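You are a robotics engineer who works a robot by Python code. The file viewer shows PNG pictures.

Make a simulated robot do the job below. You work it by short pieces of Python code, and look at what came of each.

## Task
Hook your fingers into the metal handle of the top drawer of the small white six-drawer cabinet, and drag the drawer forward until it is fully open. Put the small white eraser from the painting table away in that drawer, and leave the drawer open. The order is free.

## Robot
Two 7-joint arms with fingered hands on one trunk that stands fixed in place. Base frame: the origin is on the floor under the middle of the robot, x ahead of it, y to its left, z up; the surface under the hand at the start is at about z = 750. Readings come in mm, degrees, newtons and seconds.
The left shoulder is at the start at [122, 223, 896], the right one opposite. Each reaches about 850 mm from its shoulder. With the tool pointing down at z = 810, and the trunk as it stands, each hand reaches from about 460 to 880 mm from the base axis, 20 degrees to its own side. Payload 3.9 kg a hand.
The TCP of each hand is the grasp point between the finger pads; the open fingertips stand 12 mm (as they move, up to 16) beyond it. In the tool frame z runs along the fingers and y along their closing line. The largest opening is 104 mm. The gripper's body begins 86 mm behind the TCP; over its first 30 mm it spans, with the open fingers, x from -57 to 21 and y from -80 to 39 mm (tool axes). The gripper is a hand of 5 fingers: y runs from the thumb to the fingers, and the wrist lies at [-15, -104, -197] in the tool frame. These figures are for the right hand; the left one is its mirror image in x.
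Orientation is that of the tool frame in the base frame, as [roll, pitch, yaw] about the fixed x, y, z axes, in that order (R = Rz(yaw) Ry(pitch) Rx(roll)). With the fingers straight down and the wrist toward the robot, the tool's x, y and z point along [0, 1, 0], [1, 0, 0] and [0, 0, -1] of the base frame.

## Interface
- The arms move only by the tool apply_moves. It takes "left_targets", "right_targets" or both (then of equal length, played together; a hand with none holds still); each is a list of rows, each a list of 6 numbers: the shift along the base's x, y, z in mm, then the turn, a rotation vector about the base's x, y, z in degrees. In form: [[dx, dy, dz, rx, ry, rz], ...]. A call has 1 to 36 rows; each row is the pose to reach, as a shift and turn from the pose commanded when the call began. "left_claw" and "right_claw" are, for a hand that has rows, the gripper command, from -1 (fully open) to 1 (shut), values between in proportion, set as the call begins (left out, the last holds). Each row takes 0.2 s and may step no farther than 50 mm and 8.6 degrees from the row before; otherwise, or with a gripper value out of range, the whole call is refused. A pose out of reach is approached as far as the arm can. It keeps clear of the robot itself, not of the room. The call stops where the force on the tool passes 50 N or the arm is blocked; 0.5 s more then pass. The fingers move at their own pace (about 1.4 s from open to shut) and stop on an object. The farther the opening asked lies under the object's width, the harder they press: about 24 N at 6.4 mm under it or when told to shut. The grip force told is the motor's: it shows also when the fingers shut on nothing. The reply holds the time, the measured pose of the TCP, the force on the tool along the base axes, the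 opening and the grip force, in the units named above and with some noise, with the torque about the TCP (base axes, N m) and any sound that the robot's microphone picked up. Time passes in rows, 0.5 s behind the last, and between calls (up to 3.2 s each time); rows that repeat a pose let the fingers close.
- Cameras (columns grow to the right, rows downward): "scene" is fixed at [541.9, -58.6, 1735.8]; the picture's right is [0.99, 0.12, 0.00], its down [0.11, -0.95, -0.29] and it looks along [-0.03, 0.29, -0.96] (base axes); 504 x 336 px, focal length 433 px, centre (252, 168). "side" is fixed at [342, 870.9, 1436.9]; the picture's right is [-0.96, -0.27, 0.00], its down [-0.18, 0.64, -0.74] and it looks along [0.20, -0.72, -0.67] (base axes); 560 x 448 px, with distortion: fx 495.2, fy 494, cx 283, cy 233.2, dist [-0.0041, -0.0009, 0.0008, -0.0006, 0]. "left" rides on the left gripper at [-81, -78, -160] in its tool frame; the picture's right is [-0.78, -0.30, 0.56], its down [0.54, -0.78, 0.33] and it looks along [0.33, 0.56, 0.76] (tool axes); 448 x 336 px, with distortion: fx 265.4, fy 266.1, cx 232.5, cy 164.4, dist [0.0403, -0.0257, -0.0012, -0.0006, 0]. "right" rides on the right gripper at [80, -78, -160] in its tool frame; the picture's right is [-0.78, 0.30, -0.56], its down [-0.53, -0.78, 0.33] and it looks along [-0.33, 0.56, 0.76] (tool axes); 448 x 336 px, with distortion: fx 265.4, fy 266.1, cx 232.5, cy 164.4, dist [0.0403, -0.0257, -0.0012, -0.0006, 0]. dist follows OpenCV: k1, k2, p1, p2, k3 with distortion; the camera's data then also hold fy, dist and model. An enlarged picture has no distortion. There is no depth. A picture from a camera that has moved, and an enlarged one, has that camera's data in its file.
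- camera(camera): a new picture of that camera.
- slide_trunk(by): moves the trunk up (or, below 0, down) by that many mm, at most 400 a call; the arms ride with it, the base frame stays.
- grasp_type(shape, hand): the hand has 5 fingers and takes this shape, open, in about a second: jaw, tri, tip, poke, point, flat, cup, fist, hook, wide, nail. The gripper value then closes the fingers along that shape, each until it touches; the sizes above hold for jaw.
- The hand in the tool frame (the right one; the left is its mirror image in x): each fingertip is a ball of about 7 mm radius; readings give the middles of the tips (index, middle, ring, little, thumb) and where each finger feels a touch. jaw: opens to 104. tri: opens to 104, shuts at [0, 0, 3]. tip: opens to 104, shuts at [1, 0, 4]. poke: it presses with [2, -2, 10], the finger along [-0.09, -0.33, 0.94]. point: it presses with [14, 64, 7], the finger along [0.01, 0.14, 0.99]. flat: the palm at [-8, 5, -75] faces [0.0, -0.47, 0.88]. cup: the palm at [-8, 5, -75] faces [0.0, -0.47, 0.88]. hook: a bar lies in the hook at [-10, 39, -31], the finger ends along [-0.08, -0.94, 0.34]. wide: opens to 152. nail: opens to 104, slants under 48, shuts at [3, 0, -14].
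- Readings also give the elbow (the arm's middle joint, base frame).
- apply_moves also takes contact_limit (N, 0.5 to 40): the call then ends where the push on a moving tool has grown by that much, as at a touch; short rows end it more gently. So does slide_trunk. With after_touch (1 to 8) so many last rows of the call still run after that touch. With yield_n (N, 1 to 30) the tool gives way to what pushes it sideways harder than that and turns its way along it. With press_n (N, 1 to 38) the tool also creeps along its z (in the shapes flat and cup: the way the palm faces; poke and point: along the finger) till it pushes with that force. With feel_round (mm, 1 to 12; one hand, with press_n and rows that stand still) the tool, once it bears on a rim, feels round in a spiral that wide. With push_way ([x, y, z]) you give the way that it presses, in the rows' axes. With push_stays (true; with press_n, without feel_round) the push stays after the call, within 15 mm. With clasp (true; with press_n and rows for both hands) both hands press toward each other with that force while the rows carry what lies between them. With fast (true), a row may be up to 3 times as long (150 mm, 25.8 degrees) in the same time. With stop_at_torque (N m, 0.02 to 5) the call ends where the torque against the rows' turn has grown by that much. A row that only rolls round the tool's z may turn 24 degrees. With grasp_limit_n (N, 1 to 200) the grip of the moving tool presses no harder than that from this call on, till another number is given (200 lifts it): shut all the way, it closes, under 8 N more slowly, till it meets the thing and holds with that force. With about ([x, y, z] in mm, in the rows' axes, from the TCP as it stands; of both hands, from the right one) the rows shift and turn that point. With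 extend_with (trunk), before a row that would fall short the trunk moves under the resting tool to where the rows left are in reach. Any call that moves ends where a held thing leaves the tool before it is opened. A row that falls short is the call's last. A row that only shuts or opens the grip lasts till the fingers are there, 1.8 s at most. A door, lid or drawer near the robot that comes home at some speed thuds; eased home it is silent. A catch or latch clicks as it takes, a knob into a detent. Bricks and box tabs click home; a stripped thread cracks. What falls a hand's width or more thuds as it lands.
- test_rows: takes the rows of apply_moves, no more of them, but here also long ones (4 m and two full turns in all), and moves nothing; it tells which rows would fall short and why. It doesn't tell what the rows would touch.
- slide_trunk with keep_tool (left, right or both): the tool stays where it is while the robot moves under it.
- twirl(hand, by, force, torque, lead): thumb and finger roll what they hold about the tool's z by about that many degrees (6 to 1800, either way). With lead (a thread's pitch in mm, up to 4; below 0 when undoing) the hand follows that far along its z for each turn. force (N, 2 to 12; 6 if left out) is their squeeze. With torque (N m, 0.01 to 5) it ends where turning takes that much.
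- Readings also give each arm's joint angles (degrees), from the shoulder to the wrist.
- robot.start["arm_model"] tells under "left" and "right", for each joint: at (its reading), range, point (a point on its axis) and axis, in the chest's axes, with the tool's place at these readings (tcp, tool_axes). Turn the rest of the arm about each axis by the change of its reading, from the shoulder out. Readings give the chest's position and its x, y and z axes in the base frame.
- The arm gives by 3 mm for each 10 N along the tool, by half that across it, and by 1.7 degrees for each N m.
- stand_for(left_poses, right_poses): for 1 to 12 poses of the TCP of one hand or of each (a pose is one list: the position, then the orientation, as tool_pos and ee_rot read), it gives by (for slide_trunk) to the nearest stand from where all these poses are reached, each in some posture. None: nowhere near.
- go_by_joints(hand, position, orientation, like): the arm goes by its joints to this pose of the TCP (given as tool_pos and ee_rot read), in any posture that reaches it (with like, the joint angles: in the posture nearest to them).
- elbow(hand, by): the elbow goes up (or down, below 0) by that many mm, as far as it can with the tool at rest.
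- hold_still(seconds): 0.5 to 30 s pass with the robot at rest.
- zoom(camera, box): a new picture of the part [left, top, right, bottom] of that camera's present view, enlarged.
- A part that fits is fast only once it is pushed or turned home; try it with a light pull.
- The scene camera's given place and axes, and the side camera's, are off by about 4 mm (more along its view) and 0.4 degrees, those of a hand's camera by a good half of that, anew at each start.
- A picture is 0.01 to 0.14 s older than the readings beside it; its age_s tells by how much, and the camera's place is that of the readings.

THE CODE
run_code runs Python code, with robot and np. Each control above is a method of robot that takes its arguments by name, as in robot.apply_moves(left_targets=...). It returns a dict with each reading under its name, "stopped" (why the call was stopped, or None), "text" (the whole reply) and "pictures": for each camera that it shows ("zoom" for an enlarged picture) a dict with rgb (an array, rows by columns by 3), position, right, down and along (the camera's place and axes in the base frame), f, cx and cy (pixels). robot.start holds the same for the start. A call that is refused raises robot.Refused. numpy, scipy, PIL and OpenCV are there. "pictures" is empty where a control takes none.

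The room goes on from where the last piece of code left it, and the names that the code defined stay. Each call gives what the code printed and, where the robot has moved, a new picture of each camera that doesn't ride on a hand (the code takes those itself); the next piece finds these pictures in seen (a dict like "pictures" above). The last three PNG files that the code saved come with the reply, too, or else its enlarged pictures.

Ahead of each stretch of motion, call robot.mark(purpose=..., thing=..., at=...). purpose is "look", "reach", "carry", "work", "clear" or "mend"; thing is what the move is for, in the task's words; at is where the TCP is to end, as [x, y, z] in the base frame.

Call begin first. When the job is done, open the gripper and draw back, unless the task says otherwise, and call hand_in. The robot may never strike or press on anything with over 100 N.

Request:
begin()

```text
The code runs in /workdir/runs/start0.
time: 0.0
left_tool_pos: [381.8, 396.6, 1025.7]
left_ee_rot: [-180.0, 0.1, 89.9]
left_force: [0.2, -0.4, 0.2]
left_moment: [0.0, -0.02, 0.04]
left_opening: 103.8
left_finger_force: 0.1
left_shape: jaw
left_fingertips: [[-5.8, 57.8, 2.7], [10.5, 58.4, 3.7], [28.2, 60.0, -0.5], [43.5, 56.5, -19.8], [-0.3, -58.7, 1.8]]
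left_joint angles: [42.5, 108.3, 37.2, 106.8, 112.3, -101.5, 27.7]
left_elbow: [101.5, 530.9, 1012.4]
right_tool_pos: [544.5, 64.2, 978.7]
right_ee_rot: [-179.8, 0.2, 89.9]
right_force: [-0.2, 0.9, 0.3]
right_moment: [0.0, 0.0, 0.0]
right_opening: 103.7
right_finger_force: 0.0
right_shape: jaw
right_fingertips: [[5.7, 58.3, 3.1], [-11.3, 58.8, 4.1], [-28.1, 59.4, 0.3], [-43.0, 57.2, -18.0], [0.1, -59.5, 1.9]]
right_joint angles: [144.1, 5.0, -75.0, 82.0, -98.6, 103.3, -104.8]
right_elbow: [401.3, -232.3, 1067.4]
trunk travel left (down, up): [-50.0, 341.0]
chest position: [87.0, 2.3, 912.1]
chest axes: [[0.9163, -0.001, -0.4006], [0.0002, 1.0, -0.0021], [0.4006, 0.0019, 0.9163]]
at 0 s; pictures: scene, side
```

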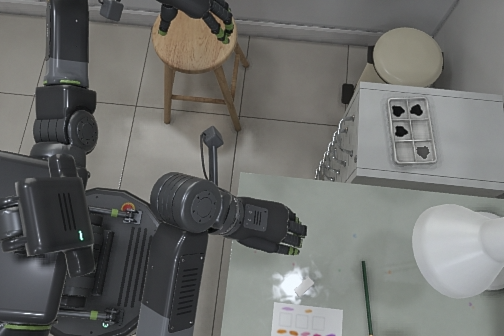

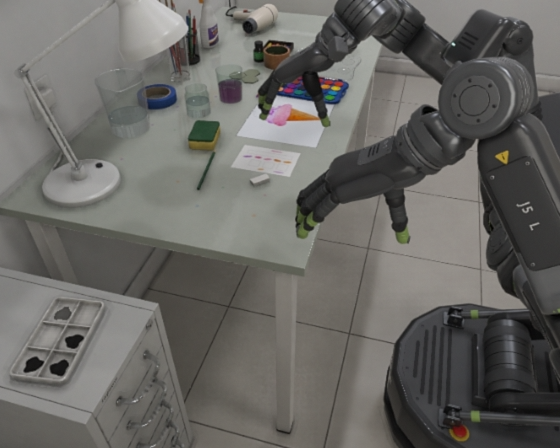

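```python
import numpy as np, cv2
from PIL import Image
print(robot.start.keys())
for k,v in robot.start['pictures'].items():
    print(k,{a:b for a,b in v.items() if a!='rgb'})
print(robot.start['arm_model'])
def save(p,name,s=1):
    im=Image.fromarray(np.asarray(p['rgb']).astype(np.uint8))
    if s!=1: im=im.resize((int(im.width*s),int(im.height*s)),Image.LANCZOS)
    im.save(name)
Z={}
def zoom(cam,box,name,s=1):
    r=robot.zoom(camera=cam,box=box); p=r['pictures']['zoom']; Z[name]=p
    save(p,name+'.png',s); print(name,p['rgb'].shape,{a:b for a,b in p.items() if a!='rgb'})
    return p
zoom('scene',[290,70,458,200],'z1')
zoom('side',[0,260,235,448],'z2')
zoom('side',[200,130,320,226],'z3')
```

```text
dict_keys(['stopped', 'text', 'time', 'left_tool_pos', 'left_ee_rot', 'left_force', 'left_moment', 'left_opening', 'left_finger_force', 'left_shape', 'left_fingertips', 'left_joint angles', 'left_elbow', 'right_tool_pos', 'right_ee_rot', 'right_force', 'right_moment', 'right_opening', 'right_finger_force', 'right_shape', 'right_fingertips', 'right_joint angles', 'right_elbow', 'trunk travel left (down, up)', 'chest position', 'chest axes', 'pictures', 'arm_model'])
scene {'position': array([ 541.9,  -58.6, 1735.8]), 'right': array([0.9933, 0.1153, 0.    ]), 'down': array([ 0.1103, -0.9498, -0.2929]), 'along': array([-0.0338,  0.2909, -0.9562]), 'f': 433.1, 'cx': 252.0, 'cy': 168.0, 'age_s': 0.109}
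right {'position': array([ 467.3,  145.6, 1137.9]), 'right': array([ 0.2957, -0.777 ,  0.5557]), 'down': array([-0.7776, -0.5337, -0.3325]), 'along': array([ 0.5549, -0.3338, -0.762 ]), 'f': 265.4, 'cx': 232.5, 'cy': 164.4, 'fy': 266.1, 'dist': array([ 0.0403, -0.0257, -0.0012, -0.0006,  0.    ]), 'model': 'radial', 'age_s': 0.105}
left {'position': array([ 304.4,  317. , 1184.7]), 'right': array([-0.2972, -0.7766, -0.5555]), 'down': array([-0.7771,  0.5348, -0.3318]), 'along': array([ 0.5547,  0.3331, -0.7625]), 'f': 265.4, 'cx': 232.5, 'cy': 164.4, 'fy': 266.1, 'dist': array([ 0.0403, -0.0257, -0.0012, -0.0006,  0.    ]), 'model': 'radial', 'age_s': 0.112}
side {'position': array([ 342. ,  870.9, 1436.9]), 'right': array([-0.9627, -0.2705,  0.    ]), 'down': array([-0.1809,  0.6437, -0.7436]), 'along': array([ 0.2011, -0.7159, -0.6686]), 'f': 495.2, 'cx': 283.0, 'cy': 233.2, 'fy': 494.0, 'dist': array([-0.0041, -0.0009,  0.0008, -0.0006,  0.    ]), 'model': 'radial', 'age_s': 0.128}
{'left': {'at': [42.51, 108.34, 37.18, 106.82, 112.31, -101.5, 27.71], 'range': [[-66.0, 170.0], [-23.0, 147.0], [-147.0, 147.0], [2.0, 144.0], [-164.0, 164.0], [-115.0, 115.0], [-172.0, 172.0]], 'point': [[37.4, 151.6, 0.2], [37.3, 221.1, 0.4], [16.3, 314.3, 23.3], [-28.8, 528.0, 96.0], [-7.5, 500.7, 188.6], [44.1, 406.5, 363.9], [92.1, 406.7, 337.0]], 'axis': [[0.0009, -1.0, -0.002], [0.7355, -0.0007, 0.6776], [0.2141, -0.9485, -0.2333], [0.9566, 0.2519, -0.1463], [-0.251, 0.4581, -0.8527], [-0.2265, -0.8843, -0.4084], [-0.8721, -0.0026, 0.4893]], 'slides': [False, False, False, False, False, False, False], 'tcp': [219.1, 392.2, 225.3], 'tool_axes': [[-0.0012, 1.0, 0.0032], [0.9156, -0.0002, 0.4021], [0.4021, 0.0034, -0.9156]]}, 'right': {'at': [144.1, 5.02, -74.99, 81.96, -98.59, 103.26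, -104.81], 'range': [[-66.0, 170.0], [-23.0, 147.0], [-147.0, 147.0], [2.0, 144.0], [-164.0, 164.0], [-115.0, 115.0], [-172.0, 172.0]], 'point': [[37.6, -155.5, -0.4], [37.7, -225.0, -0.5], [94.9, -233.7, 78.9], [225.2, -234.7, 268.7], [229.6, -148.2, 316.3], [213.4, 45.0, 384.7], [261.4, 45.1, 357.7]], 'axis': [[0.0009, -1.0, -0.002], [0.8115, 0.0018, -0.5843], [0.5821, -0.0885, 0.8082], [-0.7969, -0.2597, 0.5455], [-0.0786, 0.9398, 0.3326], [-0.4732, 0.2585, -0.8422], [0.8721, 0.002, -0.4894]], 'slides': [False, False, False, False, False, False, False], 'tcp': [388.3, 60.5, 246.1], 'tool_axes': [[-0.0003, 1.0, 0.0035], [0.9157, -0.0011, 0.4019], [0.4019, 0.0034, -0.9157]]}}
z1 (336, 504, 3) {'position': array([ 541.9,  -58.6, 1735.8]), 'right': array([0.9933, 0.1153, 0.    ]), 'down': array([ 0.1103, -0.9498, -0.2929]), 'along': array([-0.0338,  0.2909, -0.9562]), 'f': 1119.5, 'cx': -63.3, 'cy': 253.3, 'age_s': 0.109}
z2 (445, 560, 3) {'position': array([ 342. ,  870.9, 1436.9]), 'right': array([-0.9627, -0.2705,  0.    ]), 'down': array([-0.1809,  0.6437, -0.7436]), 'along': array([ 0.2011, -0.7159, -0.6686]), 'f': 1169.5, 'cx': 670.8, 'cy': -63.3, 'age_s': 0.128}
z3 (445, 560, 3) {'position': array([ 342. ,  870.9, 1436.9]), 'right': array([-0.9627, -0.2705,  0.    ]), 'down': array([-0.1809,  0.6437, -0.7436]), 'along': array([ 0.2011, -0.7159, -0.6686]), 'f': 2289.7, 'cx': 386.2, 'cy': 478.6, 'age_s': 0.128}
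at 0 s; pictures: z1.png, z2.png, z3.png
```

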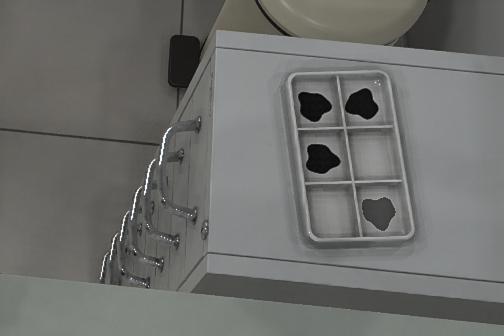

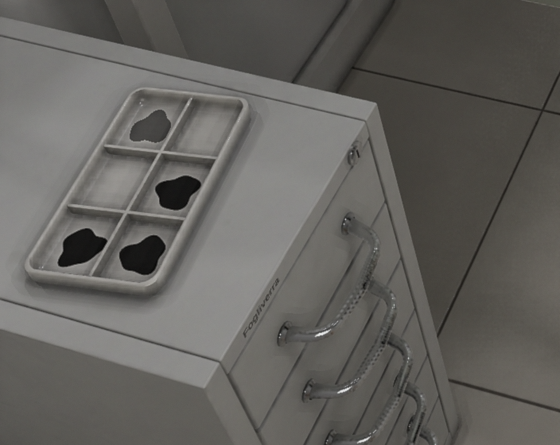

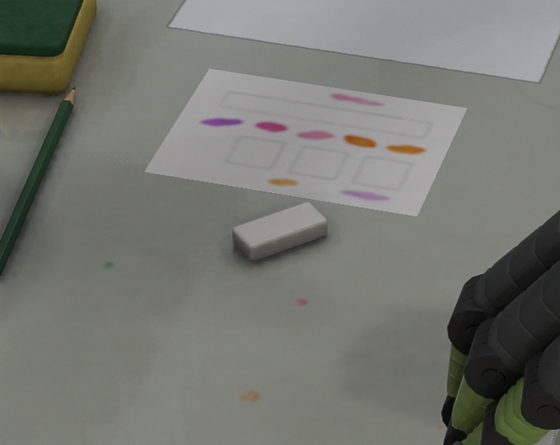

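```python
zoom('scene',[322,100,385,172],'z4',2)
zoom('side',[90,320,190,420],'z5',2)
zoom('scene',[270,262,333,304],'z6',2)
```

```text
z4 (336, 504, 3) {'position': array([ 541.9,  -58.6, 1735.8]), 'right': array([0.9933, 0.1153, 0.    ]), 'down': array([ 0.1103, -0.9498, -0.2929]), 'along': array([-0.0338,  0.2909, -0.9562]), 'f': 2021.3, 'cx': -221.7, 'cy': 317.3, 'age_s': 0.109}
z5 (445, 560, 3) {'position': array([ 342. ,  870.9, 1436.9]), 'right': array([-0.9627, -0.2705,  0.    ]), 'down': array([-0.1809,  0.6437, -0.7436]), 'along': array([ 0.2011, -0.7159, -0.6686]), 'f': 2200.8, 'cx': 915.1, 'cy': -386.5, 'age_s': 0.128}
z6 (336, 504, 3) {'position': array([ 541.9,  -58.6, 1735.8]), 'right': array([0.9933, 0.1153, 0.    ]), 'down': array([ 0.1103, -0.9498, -0.2929]), 'along': array([-0.0338,  0.2909, -0.9562]), 'f': 3465.0, 'cx': -144.0, 'cy': -752.0, 'age_s': 0.109}
at 0 s; pictures: z4.png, z5.png, z6.png
```

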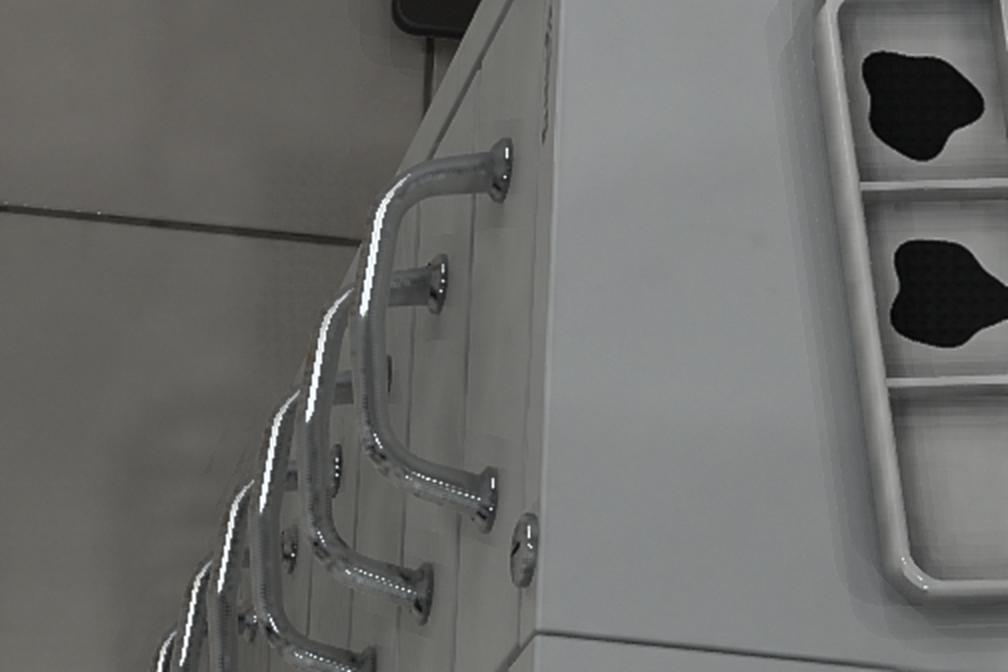

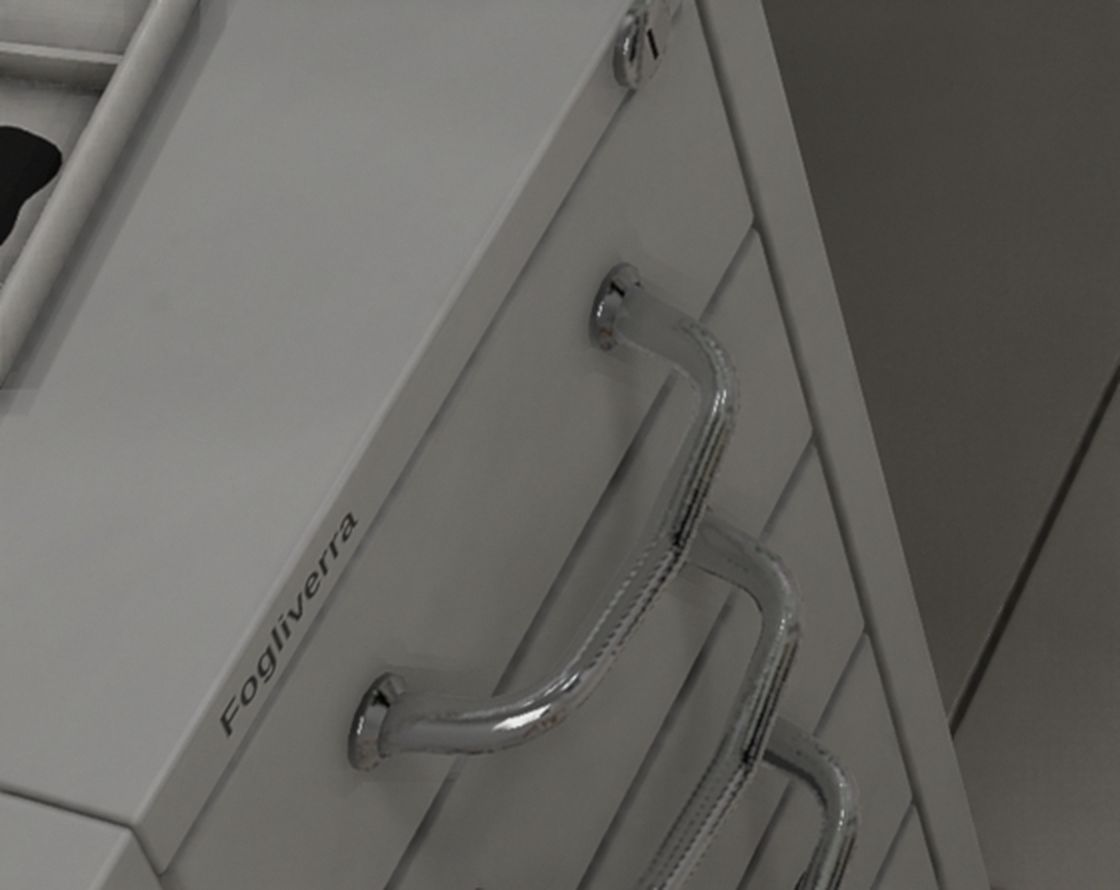

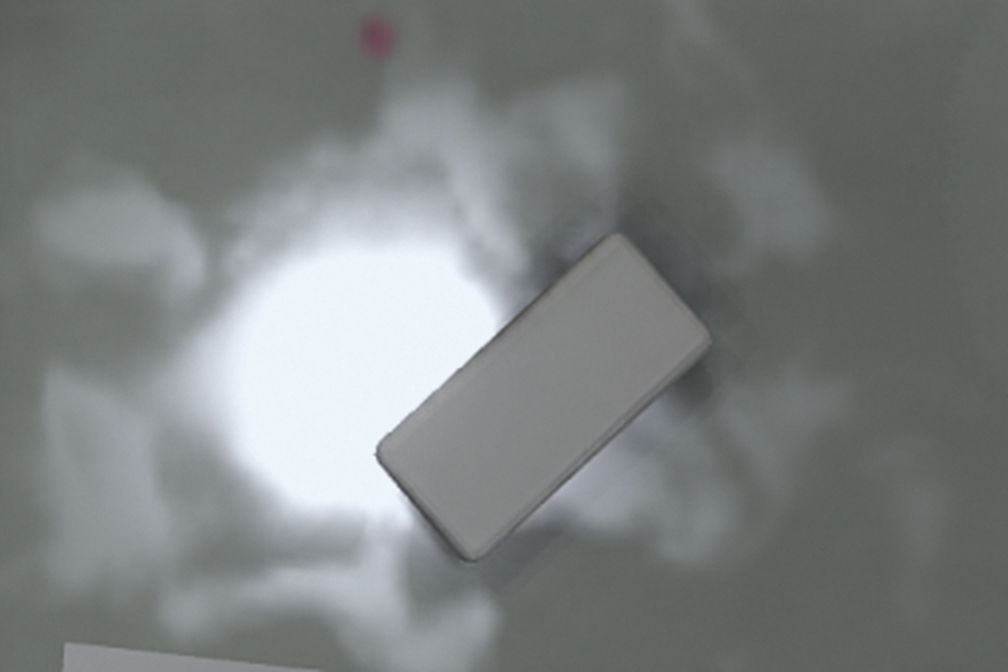

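```python
for c in ['left','right']:
    p=robot.camera(camera=c)['pictures'][c]; Z[c+'0']=p; save(p,c+'0.png',2)
save(robot.start['pictures']['scene'],'scene0.png',2)
```

```text
at 0 s; pictures: left0.png, right0.png, scene0.png
```

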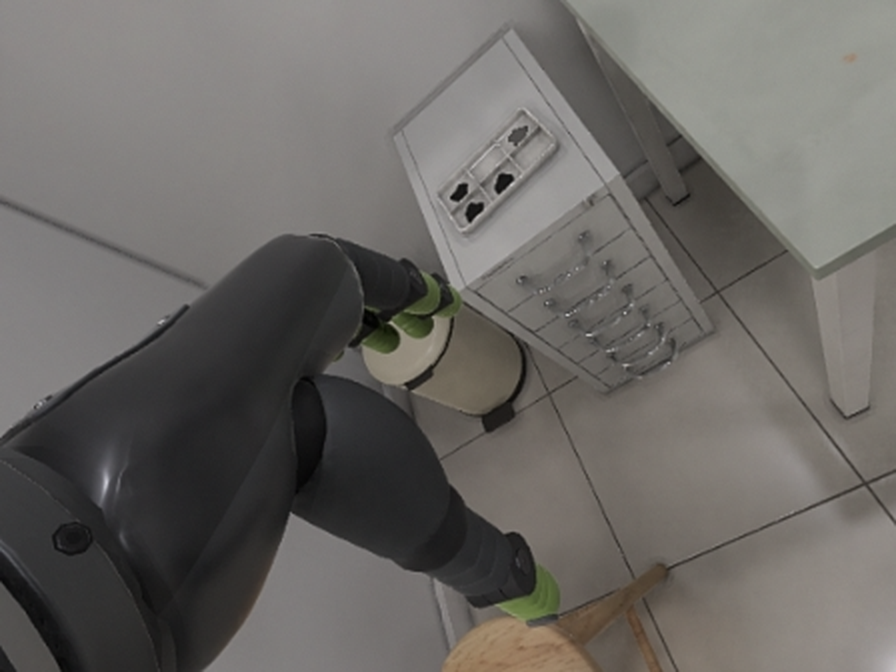

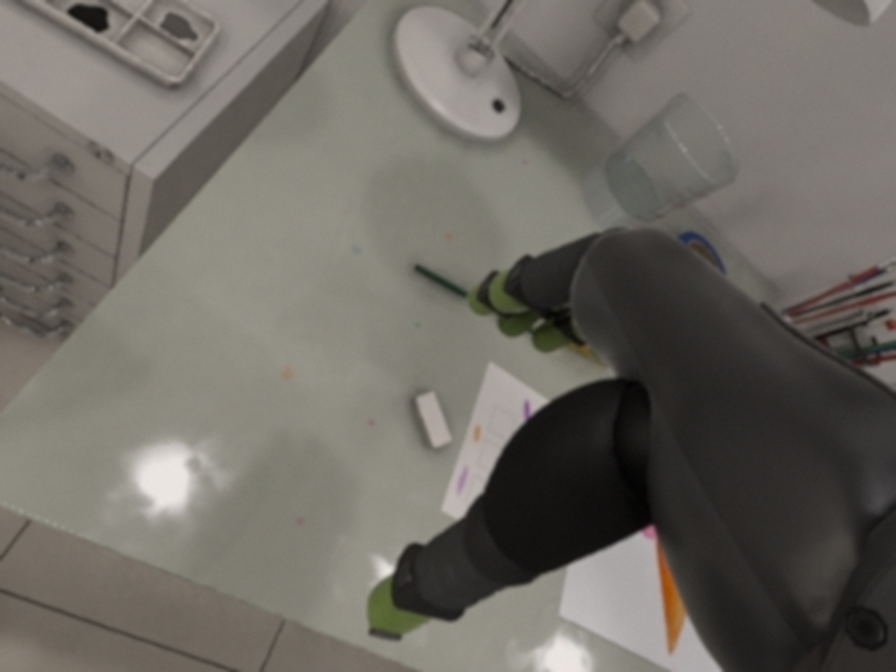

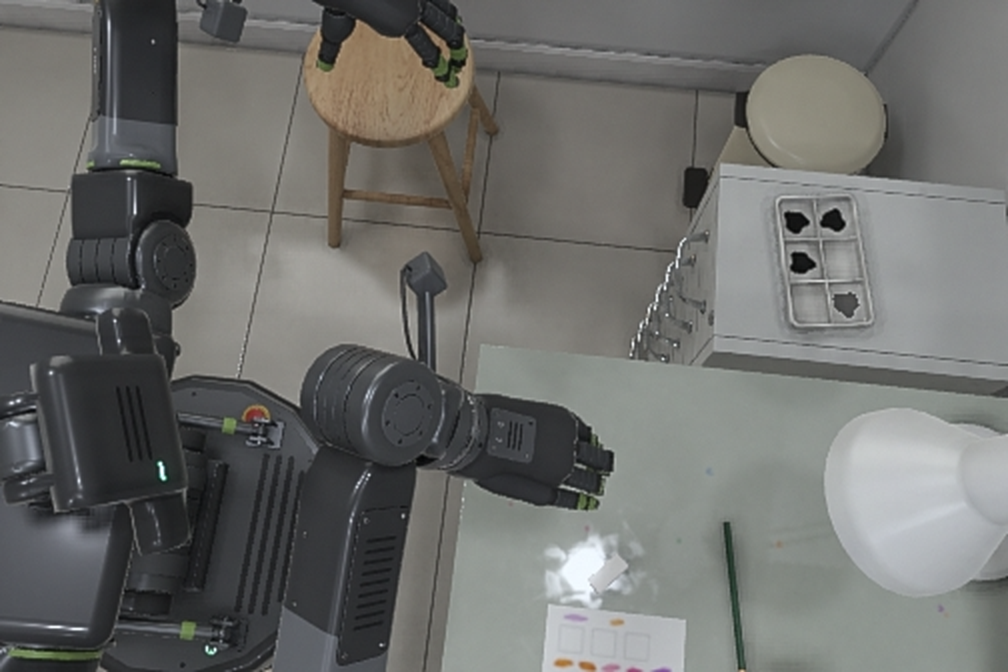

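```python
zoom('left',[220,80,340,170],'z7',2)
zoom('right',[0,40,120,130],'z8',2)
zoom('right',[180,180,260,240],'z9',2)
def ray(p,u,v):
    f=p['f']; fy=p.get('fy',f)
    x=(u-p['cx'])/f; y=(v-p['cy'])/fy
    if 'dist' in p:
        K=np.array([[f,0,p['cx']],[0,fy,p['cy']],[0,0,1]])
        x,y=cv2.undistortPoints(np.array([[[u,v]]],float),K,np.array(p['dist'],float))[0,0]
    d=x*np.array(p['right'])+y*np.array(p['down'])+np.array(p['along'])
    return np.array(p['position'],float),d/np.linalg.norm(d)
def tri(*obs):
    A=np.zeros((3,3));b=np.zeros(3);rs=[]
    for p,u,v in obs:
        o,d=ray(p,u,v);M=np.eye(3)-np.outer(d,d);A+=M;b+=M@o;rs.append((o,d,M))
    X=np.linalg.solve(A,b)
    return X.round(1),[round(float(np.linalg.norm(M@(X-o))),1) for o,d,M in rs]
def onz(p,u,v,z):
    o,d=ray(p,u,v);return (o+d*(z-o[2])/d[2]).round(1)
def onx(p,u,v,x):
    o,d=ray(p,u,v);return (o+d*(x-o[0])/d[0]).round(1)
def proj(p,X):
    d=np.array(X,float)-p['position'];x=d@p['right']/(d@p['along']);y=d@p['down']/(d@p['along'])
    if 'dist' in p:
        k1,k2,p1,p2,k3=p['dist'];r2=x*x+y*y;k=1+k1*r2+k2*r2*r2+k3*r2**3
        x,y=x*k+2*p1*x*y+p2*(r2+2*x*x),y*k+p1*(r2+2*y*y)+2*p2*x*y
    return np.array([p['cx']+p['f']*x,p['cy']+p.get('fy',p['f'])*y])
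print('rose L',tri((Z['z4'],503/2,170/2),(Z['z5'],374/2,722/2)))
print('rose R',tri((Z['z4'],487/2,499/2),(Z['z5'],613/2,306/2)))
print('bar mid',tri((Z['z4'],369/2,315/2),(Z['z5'],675/2,555/2)))
print('lock',tri((Z['z4'],522/2,550/2),(Z['z5'],650/2,40/2)))
print('corner L',tri((Z['z1'],217,31),(Z['z2'],205,387)))
print('corner R',tri((Z['z1'],207,273),(Z['z2'],376,103)))
print('eraser',tri((Z['z6'],617/2,232/2),(Z['z3'],251,246)),tri((Z['z6'],711/2,340/2),(Z['z3'],234,229)),tri((Z['z6'],470/2,560/2),(Z['z3'],309,203)),tri((Z['z6'],377/2,455/2),(Z['z3'],327,220)))
print('pink',tri((Z['z6'],377/2,37/2),(Z['z3'],302,302)))
```

```text
z7 (333, 448, 3) {'position': array([ 304.4,  317. , 1184.7]), 'right': array([-0.2972, -0.7766, -0.5555]), 'down': array([-0.7771,  0.5348, -0.3318]), 'along': array([ 0.5547,  0.3331, -0.7625]), 'f': 988.0, 'cx': 48.0, 'cy': 311.8, 'age_s': 0.112}
z8 (333, 448, 3) {'position': array([ 467.3,  145.6, 1137.9]), 'right': array([ 0.2957, -0.777 ,  0.5557]), 'down': array([-0.7776, -0.5337, -0.3325]), 'along': array([ 0.5549, -0.3338, -0.762 ]), 'f': 994.5, 'cx': 859.8, 'cy': 458.3, 'age_s': 0.105}
z9 (333, 448, 3) {'position': array([ 467.3,  145.6, 1137.9]), 'right': array([ 0.2957, -0.777 ,  0.5557]), 'down': array([-0.7776, -0.5337, -0.3325]), 'along': array([ 0.5549, -0.3338, -0.762 ]), 'f': 1480.0, 'cx': 293.4, 'cy': -86.7, 'age_s': 0.105}
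rose L (array([777.7, 484.1, 562.7]), [0.8, 0.8])
rose R (array([777.9, 374.2, 562.2]), [1.0, 1.0])
bar mid (array([736.5, 429.7, 562. ]), [3.2, 3.2])
lock (array([776.5, 338.5, 618.5]), [2.0, 2.0])
corner L (array([778.3, 566.7, 630.1]), [1.2, 1.2])
corner R (array([780.6, 289.3, 627. ]), [1.2, 1.2])
eraser (array([656.5,   5. , 765.8]), [1.8, 1.8]) (array([670.1,  -7.7, 764.7]), [2.2, 2.2]) (array([640.4, -39.8, 764.3]), [1.8, 1.8]) (array([627. , -27.7, 764.6]), [1.6, 1.6])
pink (array([623. ,  28.2, 755. ]), [1.6, 1.6])
at 0 s; pictures: z7.png, z8.png, z9.png
```

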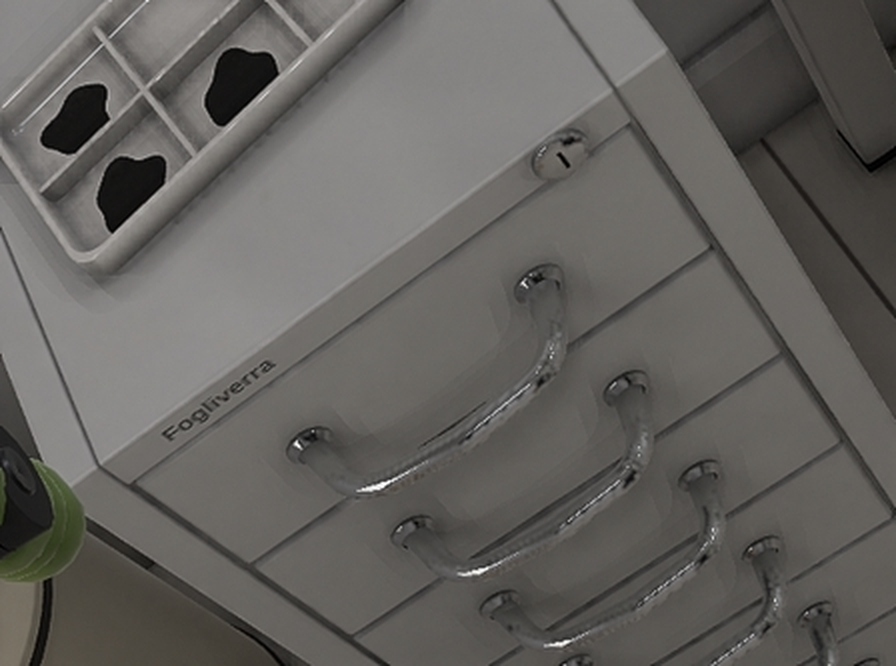

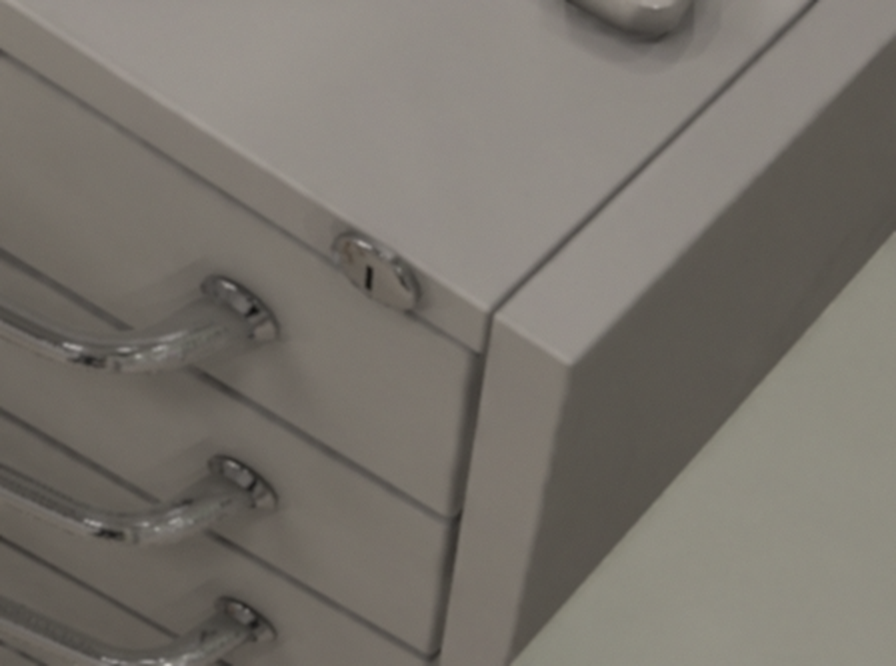

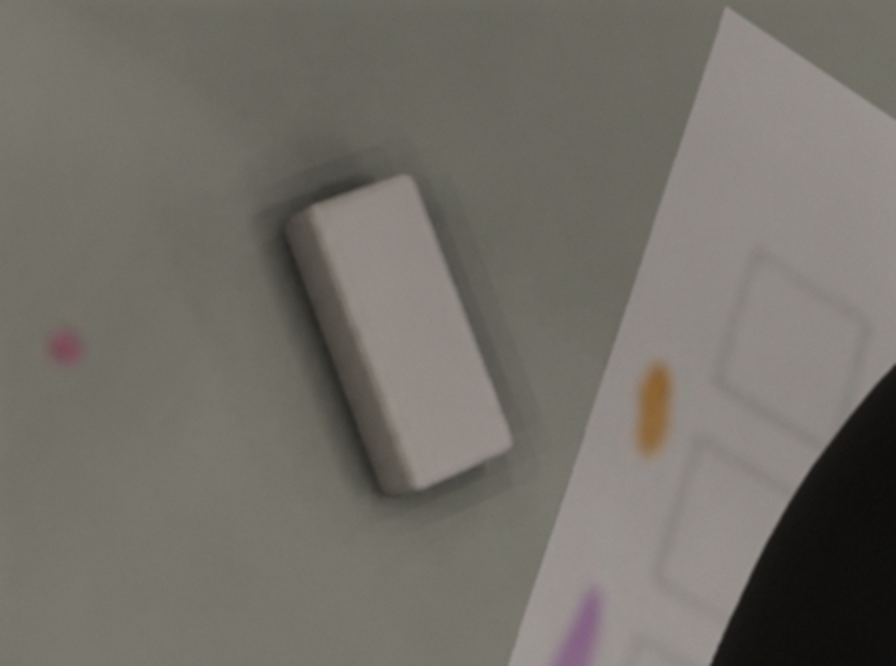

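```python
from scipy.optimize import least_squares
from scipy.spatial.transform import Rotation as Ro
Z['scene0']=robot.start['pictures']['scene'];Z['side0']=robot.start['pictures']['side']
camof={'z1':0,'z4':0,'z6':0,'scene0':0,'z2':1,'z3':1,'z5':1,'side0':1,'z7':2,'left0':2,'z8':3,'z9':3,'right0':3}
sc={'z4':2,'z5':2,'z6':2,'z7':2,'z8':2,'z9':2,'scene0':2,'left0':2,'right0':2}
F={'roseL':{'z4':(503,170),'z5':(374,722),'z7':(310,443)},
'roseR':{'z4':(487,499),'z5':(613,306),'z7':(540,284),'z8':(240,308)},
'cornR':{'z1':(207,273),'z2':(376,103),'z7':(667,48),'z8':(570,365)},
'inR':{'z4':(537,633),'z2':(367,121),'z7':(612,88),'z8':(494,313)},
'inL':{'z1':(216,47),'z5':(135,826),'z7':(101,467)},
'key':{'z4':(516,548),'z5':(654,43),'z7':(563,160),'z8':(369,278)},
'e1':{'z6':(617,232),'z3':(251,246),'z9':(312,207)},
'e2':{'z6':(711,340),'z3':(234,229),'z9':(410,174)},
'e3':{'z6':(470,560),'z3':(309,203),'z9':(513,445)},
'e4':{'z6':(377,455),'z3':(327,220),'z9':(415,488)},
'pink':{'z6':(377,37),'z3':(302,302),'z9':(66,347)},
'pap1':{'z9':(727,7),'z3':(146,171),'scene0':(686,619)},
'pap2':{'z6':(65,643),'z3':(417,215),'right0':(442,510)},
'tab':{'scene0':(481,345),'side0':(305,268),'left0':(817,270)},
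'dr_botR':{'z5':(755,225),'z7':(711,248),'z8':(455,517)},
'dr_topR':{'z7':(631,124),'z8':(482,353),'z2':(370,138)},
}
names=list(F)
def adj(p,c):
    q=dict(p);R=Ro.from_rotvec(np.radians(c[3:]))
    q['position']=p['position']+c[:3]
    for k in ['right','down','along']: q[k]=R.apply(p[k])
    return q
X0=np.array([tri(*[(Z[k],u/sc.get(k,1),v/sc.get(k,1)) for k,(u,v) in F[n].items()])[0] for n in names])
sig=np.array([[4,4,5,.4,.4,.4]]*2+[[2.5,2.5,2.5,.3,.3,.3]]*2)
def res(x):
    C=x[:24].reshape(4,6);X=x[24:].reshape(-1,3);r=list((C/sig).ravel())
    for i,n in enumerate(names):
        for k,(u,v) in F[n].items():
            s=sc.get(k,1);p=adj(Z[k],C[camof[k]])
            e=proj(p,X[i])-np.array([u,v])/s
            r+=list(e/max(1.0,p['f']/1200))
    return np.array(r)
s=least_squares(res,np.r_[np.zeros(24),X0.ravel()],loss='soft_l1')
C=s.x[:24].reshape(4,6);X=s.x[24:].reshape(-1,3);print(C.round(2),np.abs(res(s.x)).mean())
for n,a,b in zip(names,X0,X):print(n,a,b.round(1))
A={k:adj(Z[k],C[camof[k]]) for k in camof}
for u,v in [(487,172),(440,176),(405,190),(385,225),(372,280),(368,330),(370,400),(380,450),(410,478),(450,492),(475,497)]:
    print(onz(A['z4'],u/2,v/2,X[0][2]),end=' ')
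print()
for u,v in [(390,727),(450,733),(510,724),(560,698),(610,645),(675,555),(705,470),(720,400),(700,350),(660,328),(630,313)]:
    print(onz(A['z5'],u/2,v/2,X[0][2]),end=' ')
```

```text
[[ 0.02 -0.25 -3.67 -0.35 -0.02 -0.34]
 [-1.12  1.33 -2.41  0.04 -0.08  0.14]
 [-1.83 -1.19  3.37  0.21 -0.06 -0.13]
 [ 2.88  0.71 -0.76 -0.07  0.09  0.02]] 0.3470798663204844
roseL [778.3 481.2 557.2] [785.2 480.1 545.8]
roseR [778.9 370.4 555.1] [784.  369.4 546.8]
cornR [781.  286.1 621.5] [785.9 284.4 614.1]
inR [780.7 307.5 621.9] [786.1 305.8 614. ]
inL [778.9 543.9 623.2] [785.5 543.2 613.2]
key [775.8 335.5 611.9] [780.8 334.1 604.2]
e1 [655.7   3.5 764.9] [659.7  -0.9 756.5]
e2 [669.3  -9.3 763.8] [673.4 -14.  755.8]
e3 [639.6 -41.1 763.8] [643.4 -46.1 755.7]
e4 [626.1 -28.8 764. ] [629.7 -33.5 755.3]
pink [622.2  26.4 754.2] [625.8  22.  745.7]
pap1 [734.5 -56.7 755.1] [738.8 -62.1 746.8]
pap2 [587.2 -57.6 755.3] [590.4 -62.7 746.7]
tab [480.3 225.1 754.5] [483.  221.8 745.7]
dr_botR [783.8 308.2 501. ] [788.  309.  495.9]
dr_topR [782.1 306.9 596.4] [786.4 307.5 591.9]
[779.2 478.9 545.8] [764.5 475.9 545.8] [753.7 469.9 545.8] [748.  457.3 545.8] [744.9 438.2 545.8] [744.5 421.3 545.8] [746.3 398.  545.8] [750.3 381.8 545.8] [760.  373.7 545.8] [772.5 370.4 545.8] [780.3 369.7 545.8] 
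[781.3 480.4 545.8] [767.9 478.1 545.8] [756.3 472.6 545.8] [748.7 464.  545.8] [744.2 449.4 545.8] [740.6 425.1 545.8] [744.  403.3 545.8] [749.1 385.5 545.8] [759.8 374.4 545.8] [771.7 371.5 545.8] [780.5 369.6 545.8]
at 0 s; pictures: none, as the robot has not moved
```

```python
zoom('scene',[140,0,266,84],'z10',2)
zoom('side',[280,170,420,260],'z11',2)
zoom('left',[180,250,380,336],'z12',2)
def Rtool(tilt,yaw=0):
    # tilt: tool z below the horizontal; yaw: heading of the hand
    t=np.radians(tilt)
    z=np.array([np.cos(t),0,-np.sin(t)]);y=np.array([np.sin(t),0,np.cos(t)]);x=np.cross(y,z)
    return Ro.from_euler('z',yaw,degrees=True)*Ro.from_matrix(np.c_[x,y,z])
def eul(R): return R.as_euler('xyz',degrees=True)
print(eul(Rtool(90)))
cur={h:(np.array(robot.start[h+'_tool_pos']),Ro.from_euler('xyz',robot.start[h+'_ee_rot'],degrees=True)) for h in ['left','right']}
def row(h,P,R):
    return list(np.array(P)-cur[h][0])+list(np.degrees((R*cur[h][1].inv()).as_rotvec()))
hookpt=np.array([10,39,-31])
for tilt in [30,45,60]:
    R=Rtool(tilt);rows=[]
    for b in [(680,425,680),(741,425,600),(741,425,550),(640,425,550),(540,425,550),(440,425,550),(400,425,550),(440,425,620)]:
        rows.append(row('left',np.array(b)-R.apply(hookpt),R))
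    r=robot.test_rows(left_targets=rows);print(tilt,r)
```

```text
z10 (336, 504, 3) {'position': array([ 541.9,  -58.6, 1735.8]), 'right': array([0.9933, 0.1153, 0.    ]), 'down': array([ 0.1103, -0.9498, -0.2929]), 'along': array([-0.0338,  0.2909, -0.9562]), 'f': 1732.5, 'cx': 448.0, 'cy': 672.0, 'age_s': 0.109}
z11 (445, 560, 3) {'position': array([ 342. ,  870.9, 1436.9]), 'right': array([-0.9627, -0.2705,  0.    ]), 'down': array([-0.1809,  0.6437, -0.7436]), 'along': array([ 0.2011, -0.7159, -0.6686]), 'f': 1978.6, 'cx': 11.8, 'cy': 295.6, 'age_s': 0.128}
z12 (333, 448, 3) {'position': array([ 304.4,  317. , 1184.7]), 'right': array([-0.2972, -0.7766, -0.5555]), 'down': array([-0.7771,  0.5348, -0.3318]), 'along': array([ 0.5547,  0.3331, -0.7625]), 'f': 599.7, 'cx': 118.0, 'cy': -55.2, 'age_s': 0.112}
[180.   0.  90.]
30 {'stopped': None, 'text': 'every row is in reach\nleft fingertips at the last pose, as now bent (base frame): [[477.0, 408.0, 622.0], [479.0, 425.0, 622.0], [476.0, 442.0, 625.0], [458.0, 457.0, 632.0], [418.0, 414.0, 521.0]]', 'every row is in reach': '', 'left fingertips at the last pose, as now bent (base frame)': [[477.0, 408.0, 622.0], [479.0, 425.0, 622.0], [476.0, 442.0, 625.0], [458.0, 457.0, 632.0], [418.0, 414.0, 521.0]], 'pictures': {}}
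45 {'stopped': None, 'text': 'every row is in reach\nleft fingertips at the last pose, as now bent (base frame): [[476.0, 408.0, 612.0], [477.0, 425.0, 612.0], [475.0, 442.0, 615.0], [460.0, 457.0, 627.0], [393.0, 414.0, 530.0]]', 'every row is in reach': '', 'left fingertips at the last pose, as now bent (base frame)': [[476.0, 408.0, 612.0], [477.0, 425.0, 612.0], [475.0, 442.0, 615.0], [460.0, 457.0, 627.0], [393.0, 414.0, 530.0]], 'pictures': {}}
60 {'stopped': None, 'text': 'every row is in reach\nleft fingertips at the last pose, as now bent (base frame): [[472.0, 408.0, 602.0], [473.0, 425.0, 602.0], [472.0, 442.0, 606.0], [460.0, 457.0, 621.0], [370.0, 414.0, 545.0]]', 'every row is in reach': '', 'left fingertips at the last pose, as now bent (base frame)': [[472.0, 408.0, 602.0], [473.0, 425.0, 602.0], [472.0, 442.0, 606.0], [460.0, 457.0, 621.0], [370.0, 414.0, 545.0]], 'pictures': {}}
at 0 s; pictures: scene, side, z10.png, z11.png, z12.png
```

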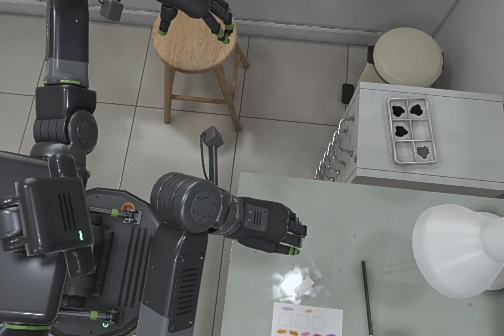

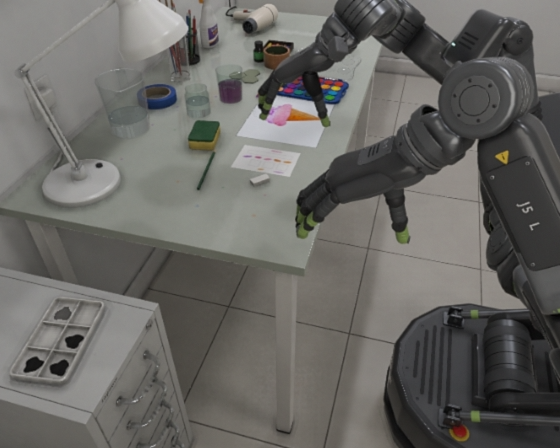

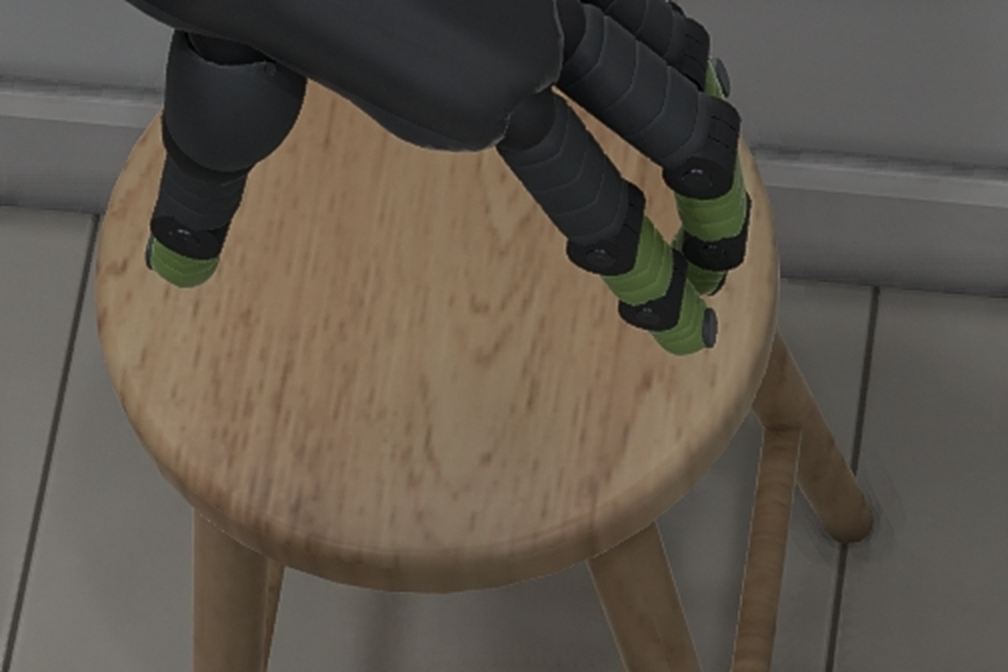

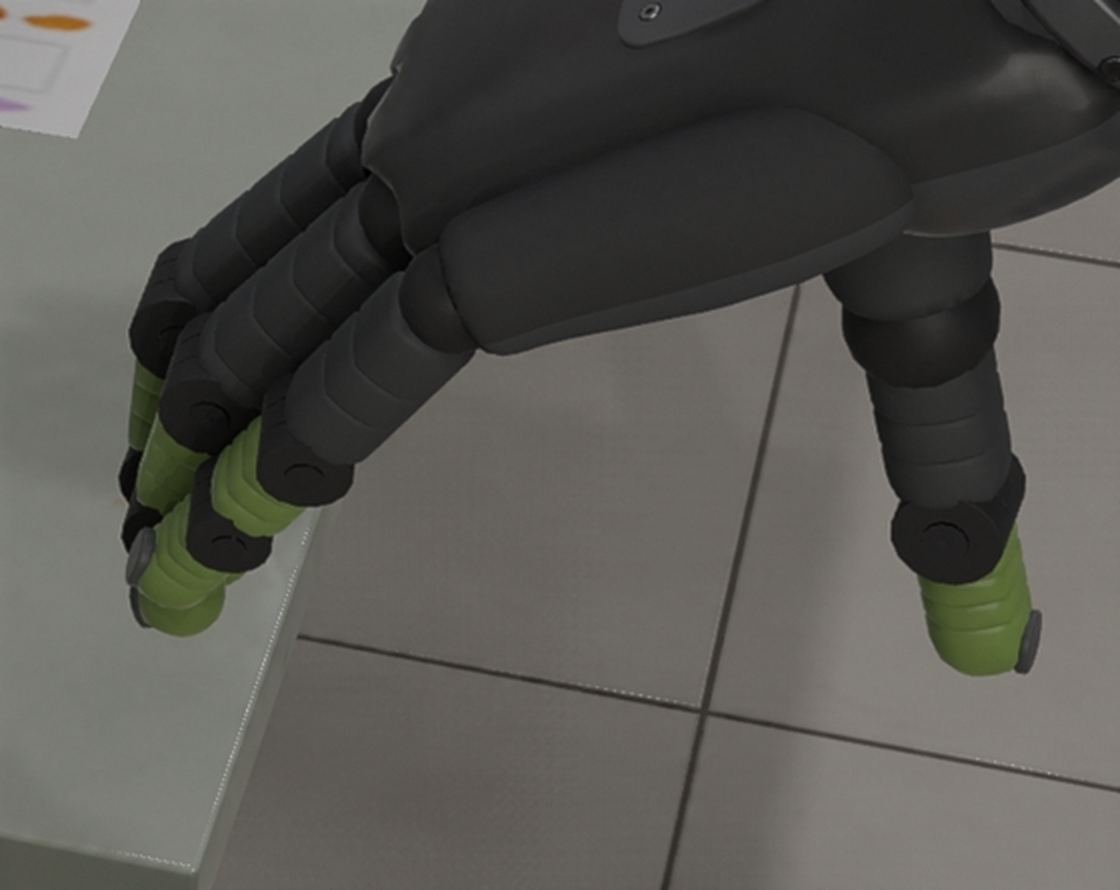

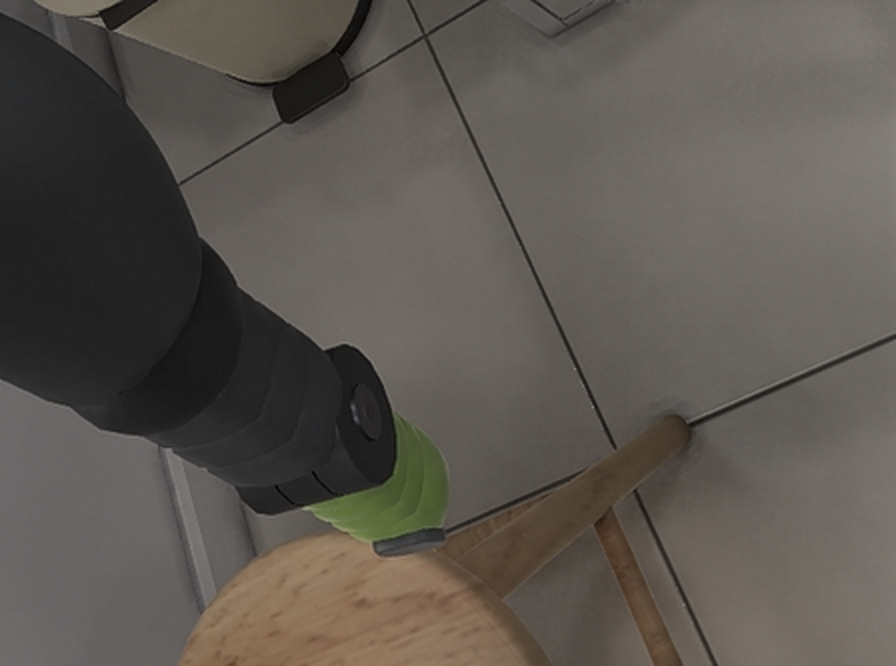

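```python
camof.update({'z10':0,'z11':1,'z12':2});sc.update({'z10':2,'z11':2,'z12':2})
def tips(r,h):
    R=Ro.from_euler('xyz',r[h+'_ee_rot'],degrees=True);return np.array(r[h+'_tool_pos'])+R.apply(np.array(r[h+'_fingertips']))
TL=tips(robot.start,'left');TR=tips(robot.start,'right')
for k in ['z10','z11','z12']:
    print(k,[(proj(Z[k],t)*2).round(0).tolist() for t in TL])
    print(k,'adj',[(proj(adj(Z[k],C[camof[k]]),t)*2).round(0).tolist() for t in TL])
for n,o in {'crossA':[('z11',705,712),('left0',865,484)],'crossB':[('z12',427,35),('scene0',690,257)],'crossC':[('z12',618,452),('scene0',481,234)],'foot':[('z12',678,428),('scene0',478,259)]}.items():
    print(n,tri(*[(Z[k],u/2,v/2) for k,u,v in o]),[onz(Z[k],u/2,v/2,0) for k,u,v in o])
for u,v in [(335,245),(478,260),(495,133)]:print(onz(Z['scene0'],u/2,v/2,0))
for z in [400,450,500,550,600]:print(z,[onz(Z['z10'],u/2,v/2,z) for u,v in [(97,270),(778,270),(440,560)]],[onz(Z['z12'],u/2,v/2,z) for u,v in [(350,535),(500,598),(200,630)]])
```

```text
z10 [[684.0, 370.0], [696.0, 313.0], [712.0, 239.0], [702.0, 132.0], [200.0, 298.0]]
z10 adj [[672.0, 339.0], [684.0, 281.0], [699.0, 207.0], [688.0, 99.0], [184.0, 268.0]]
z11 [[246.0, 474.0], [218.0, 542.0], [182.0, 592.0], [183.0, 566.0], [971.0, 624.0]]
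z11 adj [[253.0, 455.0], [225.0, 523.0], [189.0, 573.0], [190.0, 546.0], [979.0, 605.0]]
z12 [[195.0, -175.0], [132.0, -128.0], [49.0, -93.0], [-78.0, -68.0], [402.0, 501.0]]
z12 adj [[201.0, -171.0], [139.0, -125.0], [57.0, -90.0], [-67.0, -64.0], [407.0, 490.0]]
crossA (array([347.1, 295.9, 899.4]), [18.1, 18.1]) [array([ 404. , -673.1,    0. ]), array([406.4, 232.9,   0. ])]
crossB (array([855.4, 685.9,   2.9]), [5.4, 5.4]) [array([853.6, 681.6,   0. ]), array([858.3, 692.7,   0. ])]
crossC (array([405.9, 669.1,  49.6]), [3.9, 3.9]) [array([407.9, 681.1,   0. ]), array([404.1, 694.1,   0. ])]
foot (array([405.7, 613.6,  45.2]), [4.5, 4.5]) [array([406.7, 621.6,   0. ]), array([404.9, 635.4,   0. ])]
[ 93.3 632.    0. ]
[405.2 633.1   0. ]
[405.1 943.3  -0. ]
400 [array([ 83.4, 803.8, 400. ]), array([384.7, 838.8, 400. ]), array([257.5, 677.8, 400. ])] [array([389.9, 748.9, 400. ]), array([326.4, 664.1, 400. ]), array([373.7, 883.7, 400. ])]
450 [array([100.6, 771.5, 450. ]), array([390.6, 805.2, 450. ]), array([268.1, 650.3, 450. ])] [array([384.5, 721.4, 450. ]), array([325., 642., 450.]), array([369.2, 847.6, 450. ])]
500 [array([117.7, 739.2, 500. ]), array([396.5, 771.6, 500. ]), array([278.8, 622.7, 500. ])] [array([379. , 693.9, 500. ]), array([323.6, 619.9, 500. ]), array([364.8, 811.5, 500. ])]
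550 [array([134.9, 707. , 550. ]), array([402.4, 738. , 550. ]), array([289.4, 595.1, 550. ])] [array([373.6, 666.4, 550. ]), array([322.2, 597.7, 550. ]), array([360.4, 775.4, 550. ])]
600 [array([152.1, 674.7, 600. ]), array([408.3, 704.4, 600. ]), array([300.1, 567.6, 600. ])] [array([368.1, 638.9, 600. ]), array([320.8, 575.6, 600. ]), array([356. , 739.3, 600. ])]
at 0 s; pictures: none, as the robot has not moved
```

```python
F['crossB']={'z12':(427,35),'scene0':(690,257)}
F['crossC']={'z12':(618,452),'scene0':(481,234)}
F['crossA']={'left0':(865,484),'z11':(705,712)}
del F['crossA']
zknown={'crossB':0,'crossC':0}
KN=[('z11',978,630,TL[4]),('z11',183,597,TL[2]),('z10',184,258,TL[4]),('z10',684,327,TL[0])]
def BA(F,KN,zknown,sig,verbose=True):
    names=list(F);nc=len(sig)
    X0=np.array([tri(*[(Z[k],u/sc.get(k,1),v/sc.get(k,1)) for k,(u,v) in F[n].items()])[0] for n in names])
    def res(x):
        C=x[:6*nc].reshape(nc,6);X=x[6*nc:].reshape(-1,3);r=list((C/sig).ravel())
        AA={k:adj(Z[k],C[camof[k]]) for k in camof}
        for i,n in enumerate(names):
            for k,(u,v) in F[n].items():
                s=sc.get(k,1);p=AA[k]
                r+=list((proj(p,X[i])-np.array([u,v])/s)/max(1.0,p['f']/1200))
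            if n in zknown:r.append((X[i][2]-zknown[n])/1.0)
        for k,u,v,P in KN:
            p=AA[k];d=np.linalg.norm(P-p['position'])
            r+=list((proj(p,P)-np.array([u,v])/sc.get(k,1))*d/p['f']/1.2)
        return np.array(r)
    s=least_squares(res,np.r_[np.zeros(6*nc),X0.ravel()],loss='soft_l1')
    C=s.x[:6*nc].reshape(nc,6);X=s.x[6*nc:].reshape(-1,3)
    if verbose:
        print(C.round(2),np.abs(res(s.x)).mean())
        for n,a,b in zip(names,X0,X):print(n,a,b.round(1))
    return C,dict(zip(names,X))
C,XX=BA(F,KN,zknown,sig)
```

```text
[[ -1.6   -0.92 -10.7   -0.21  -0.03  -0.3 ]
 [  0.27  -2.93  -2.76  -0.06   0.06   0.13]
 [ -2.07  -1.57   3.85   0.08  -0.09  -0.12]
 [  1.77   0.18   0.67  -0.1    0.1    0.12]] 0.35760004321266786
roseL [778.3 481.2 557.2] [781.1 477.1 551.6]
roseR [778.9 370.4 555.1] [779.8 367.2 552.9]
cornR [781.  286.1 621.5] [781.8 283.  619.8]
inR [780.7 307.5 621.9] [782.  304.2 619.6]
inL [778.9 543.9 623.2] [781.6 539.8 618.2]
key [775.8 335.5 611.9] [776.8 332.3 609.8]
e1 [655.7   3.5 764.9] [6.568e+02 2.000e-01 7.619e+02]
e2 [669.3  -9.3 763.8] [670.4 -12.7 761.3]
e3 [639.6 -41.1 763.8] [640.6 -44.5 761.4]
e4 [626.1 -28.8 764. ] [627.2 -32.1 760.9]
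pink [622.2  26.4 754.2] [623.2  22.8 751.2]
pap1 [734.5 -56.7 755.1] [735.1 -60.1 752.6]
pap2 [587.2 -57.6 755.3] [588.2 -61.  752.7]
tab [480.3 225.1 754.5] [481.7 220.9 750.3]
dr_botR [783.8 308.2 501. ] [783.9 307.2 502.6]
dr_topR [782.1 306.9 596.4] [782.4 305.9 597.7]
crossB [855.4 685.9   2.9] [857.4 681.6  -0. ]
crossC [405.9 669.1  49.6] [408.8 682.3  -0. ]
at 0 s; pictures: none, as the robot has not moved
```

```python
robot.mark(purpose='reach',thing='metal handle of the top drawer',at=[735,412,505])
r=robot.grasp_type(shape='hook',hand='left');print(r['text'])
last=r
zoom('side',[280,150,420,260],'h1',2)
zoom('scene',[140,0,266,84],'h2',2)
p=robot.camera(camera='left')['pictures']['left'];Z['h3']=p;save(p,'h3.png',2)
```

```text
time: 1.6
left_tool_pos: [382.0, 396.7, 1025.3]
left_ee_rot: [-180.0, 0.1, 89.9]
left_force: [0.6, 0.9, -0.4]
left_moment: [0.0, -0.03, -0.02]
left_opening: 39.9
left_finger_force: 0.0
left_shape: hook
left_fingertips: [[-8.2, 33.9, -15.8], [10.0, 40.1, -9.0], [27.7, 35.0, -13.0], [48.0, 25.3, -27.2], [-48.4, 49.6, -41.8]]
left_joint angles: [42.5, 108.3, 37.1, 106.8, 112.3, -101.5, 27.7]
left_elbow: [101.5, 530.9, 1012.4]
right_tool_pos: [544.8, 64.2, 978.5]
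right_ee_rot: [-179.8, 0.2, 89.9]
right_force: [0.0, -0.1, 0.2]
right_moment: [0.02, -0.02, 0.01]
right_opening: 103.7
right_finger_force: 0.1
right_shape: jaw
right_fingertips: [[5.7, 58.3, 3.1], [-11.3, 58.8, 4.1], [-28.1, 59.4, 0.3], [-43.0, 57.2, -18.0], [0.1, -59.5, 1.9]]
right_joint angles: [144.1, 5.0, -75.0, 81.9, -98.6, 103.3, -104.9]
right_elbow: [402.3, -231.0, 1068.5]
trunk travel left (down, up): [-50.0, 341.0]
chest position: [87.1, 2.4, 912.1]
chest axes: [[0.9163, -0.0009, -0.4006], [0.0, 1.0, -0.0021], [0.4006, 0.002, 0.9163]]
h1 (445, 560, 3) {'position': array([ 342. ,  870.9, 1436.9]), 'right': array([-0.9627, -0.2705,  0.    ]), 'down': array([-0.1809,  0.6437, -0.7436]), 'along': array([ 0.2011, -0.7159, -0.6686]), 'f': 1978.6, 'cx': 11.8, 'cy': 335.8, 'age_s': 0.122}
h2 (336, 504, 3) {'position': array([ 541.9,  -58.6, 1735.8]), 'right': array([0.9933, 0.1153, 0.    ]), 'down': array([ 0.1103, -0.9498, -0.2929]), 'along': array([-0.0338,  0.2909, -0.9562]), 'f': 1732.5, 'cx': 448.0, 'cy': 672.0, 'age_s': 0.104}
at 2 s; pictures: scene, side, h1.png, h2.png, h3.png
```

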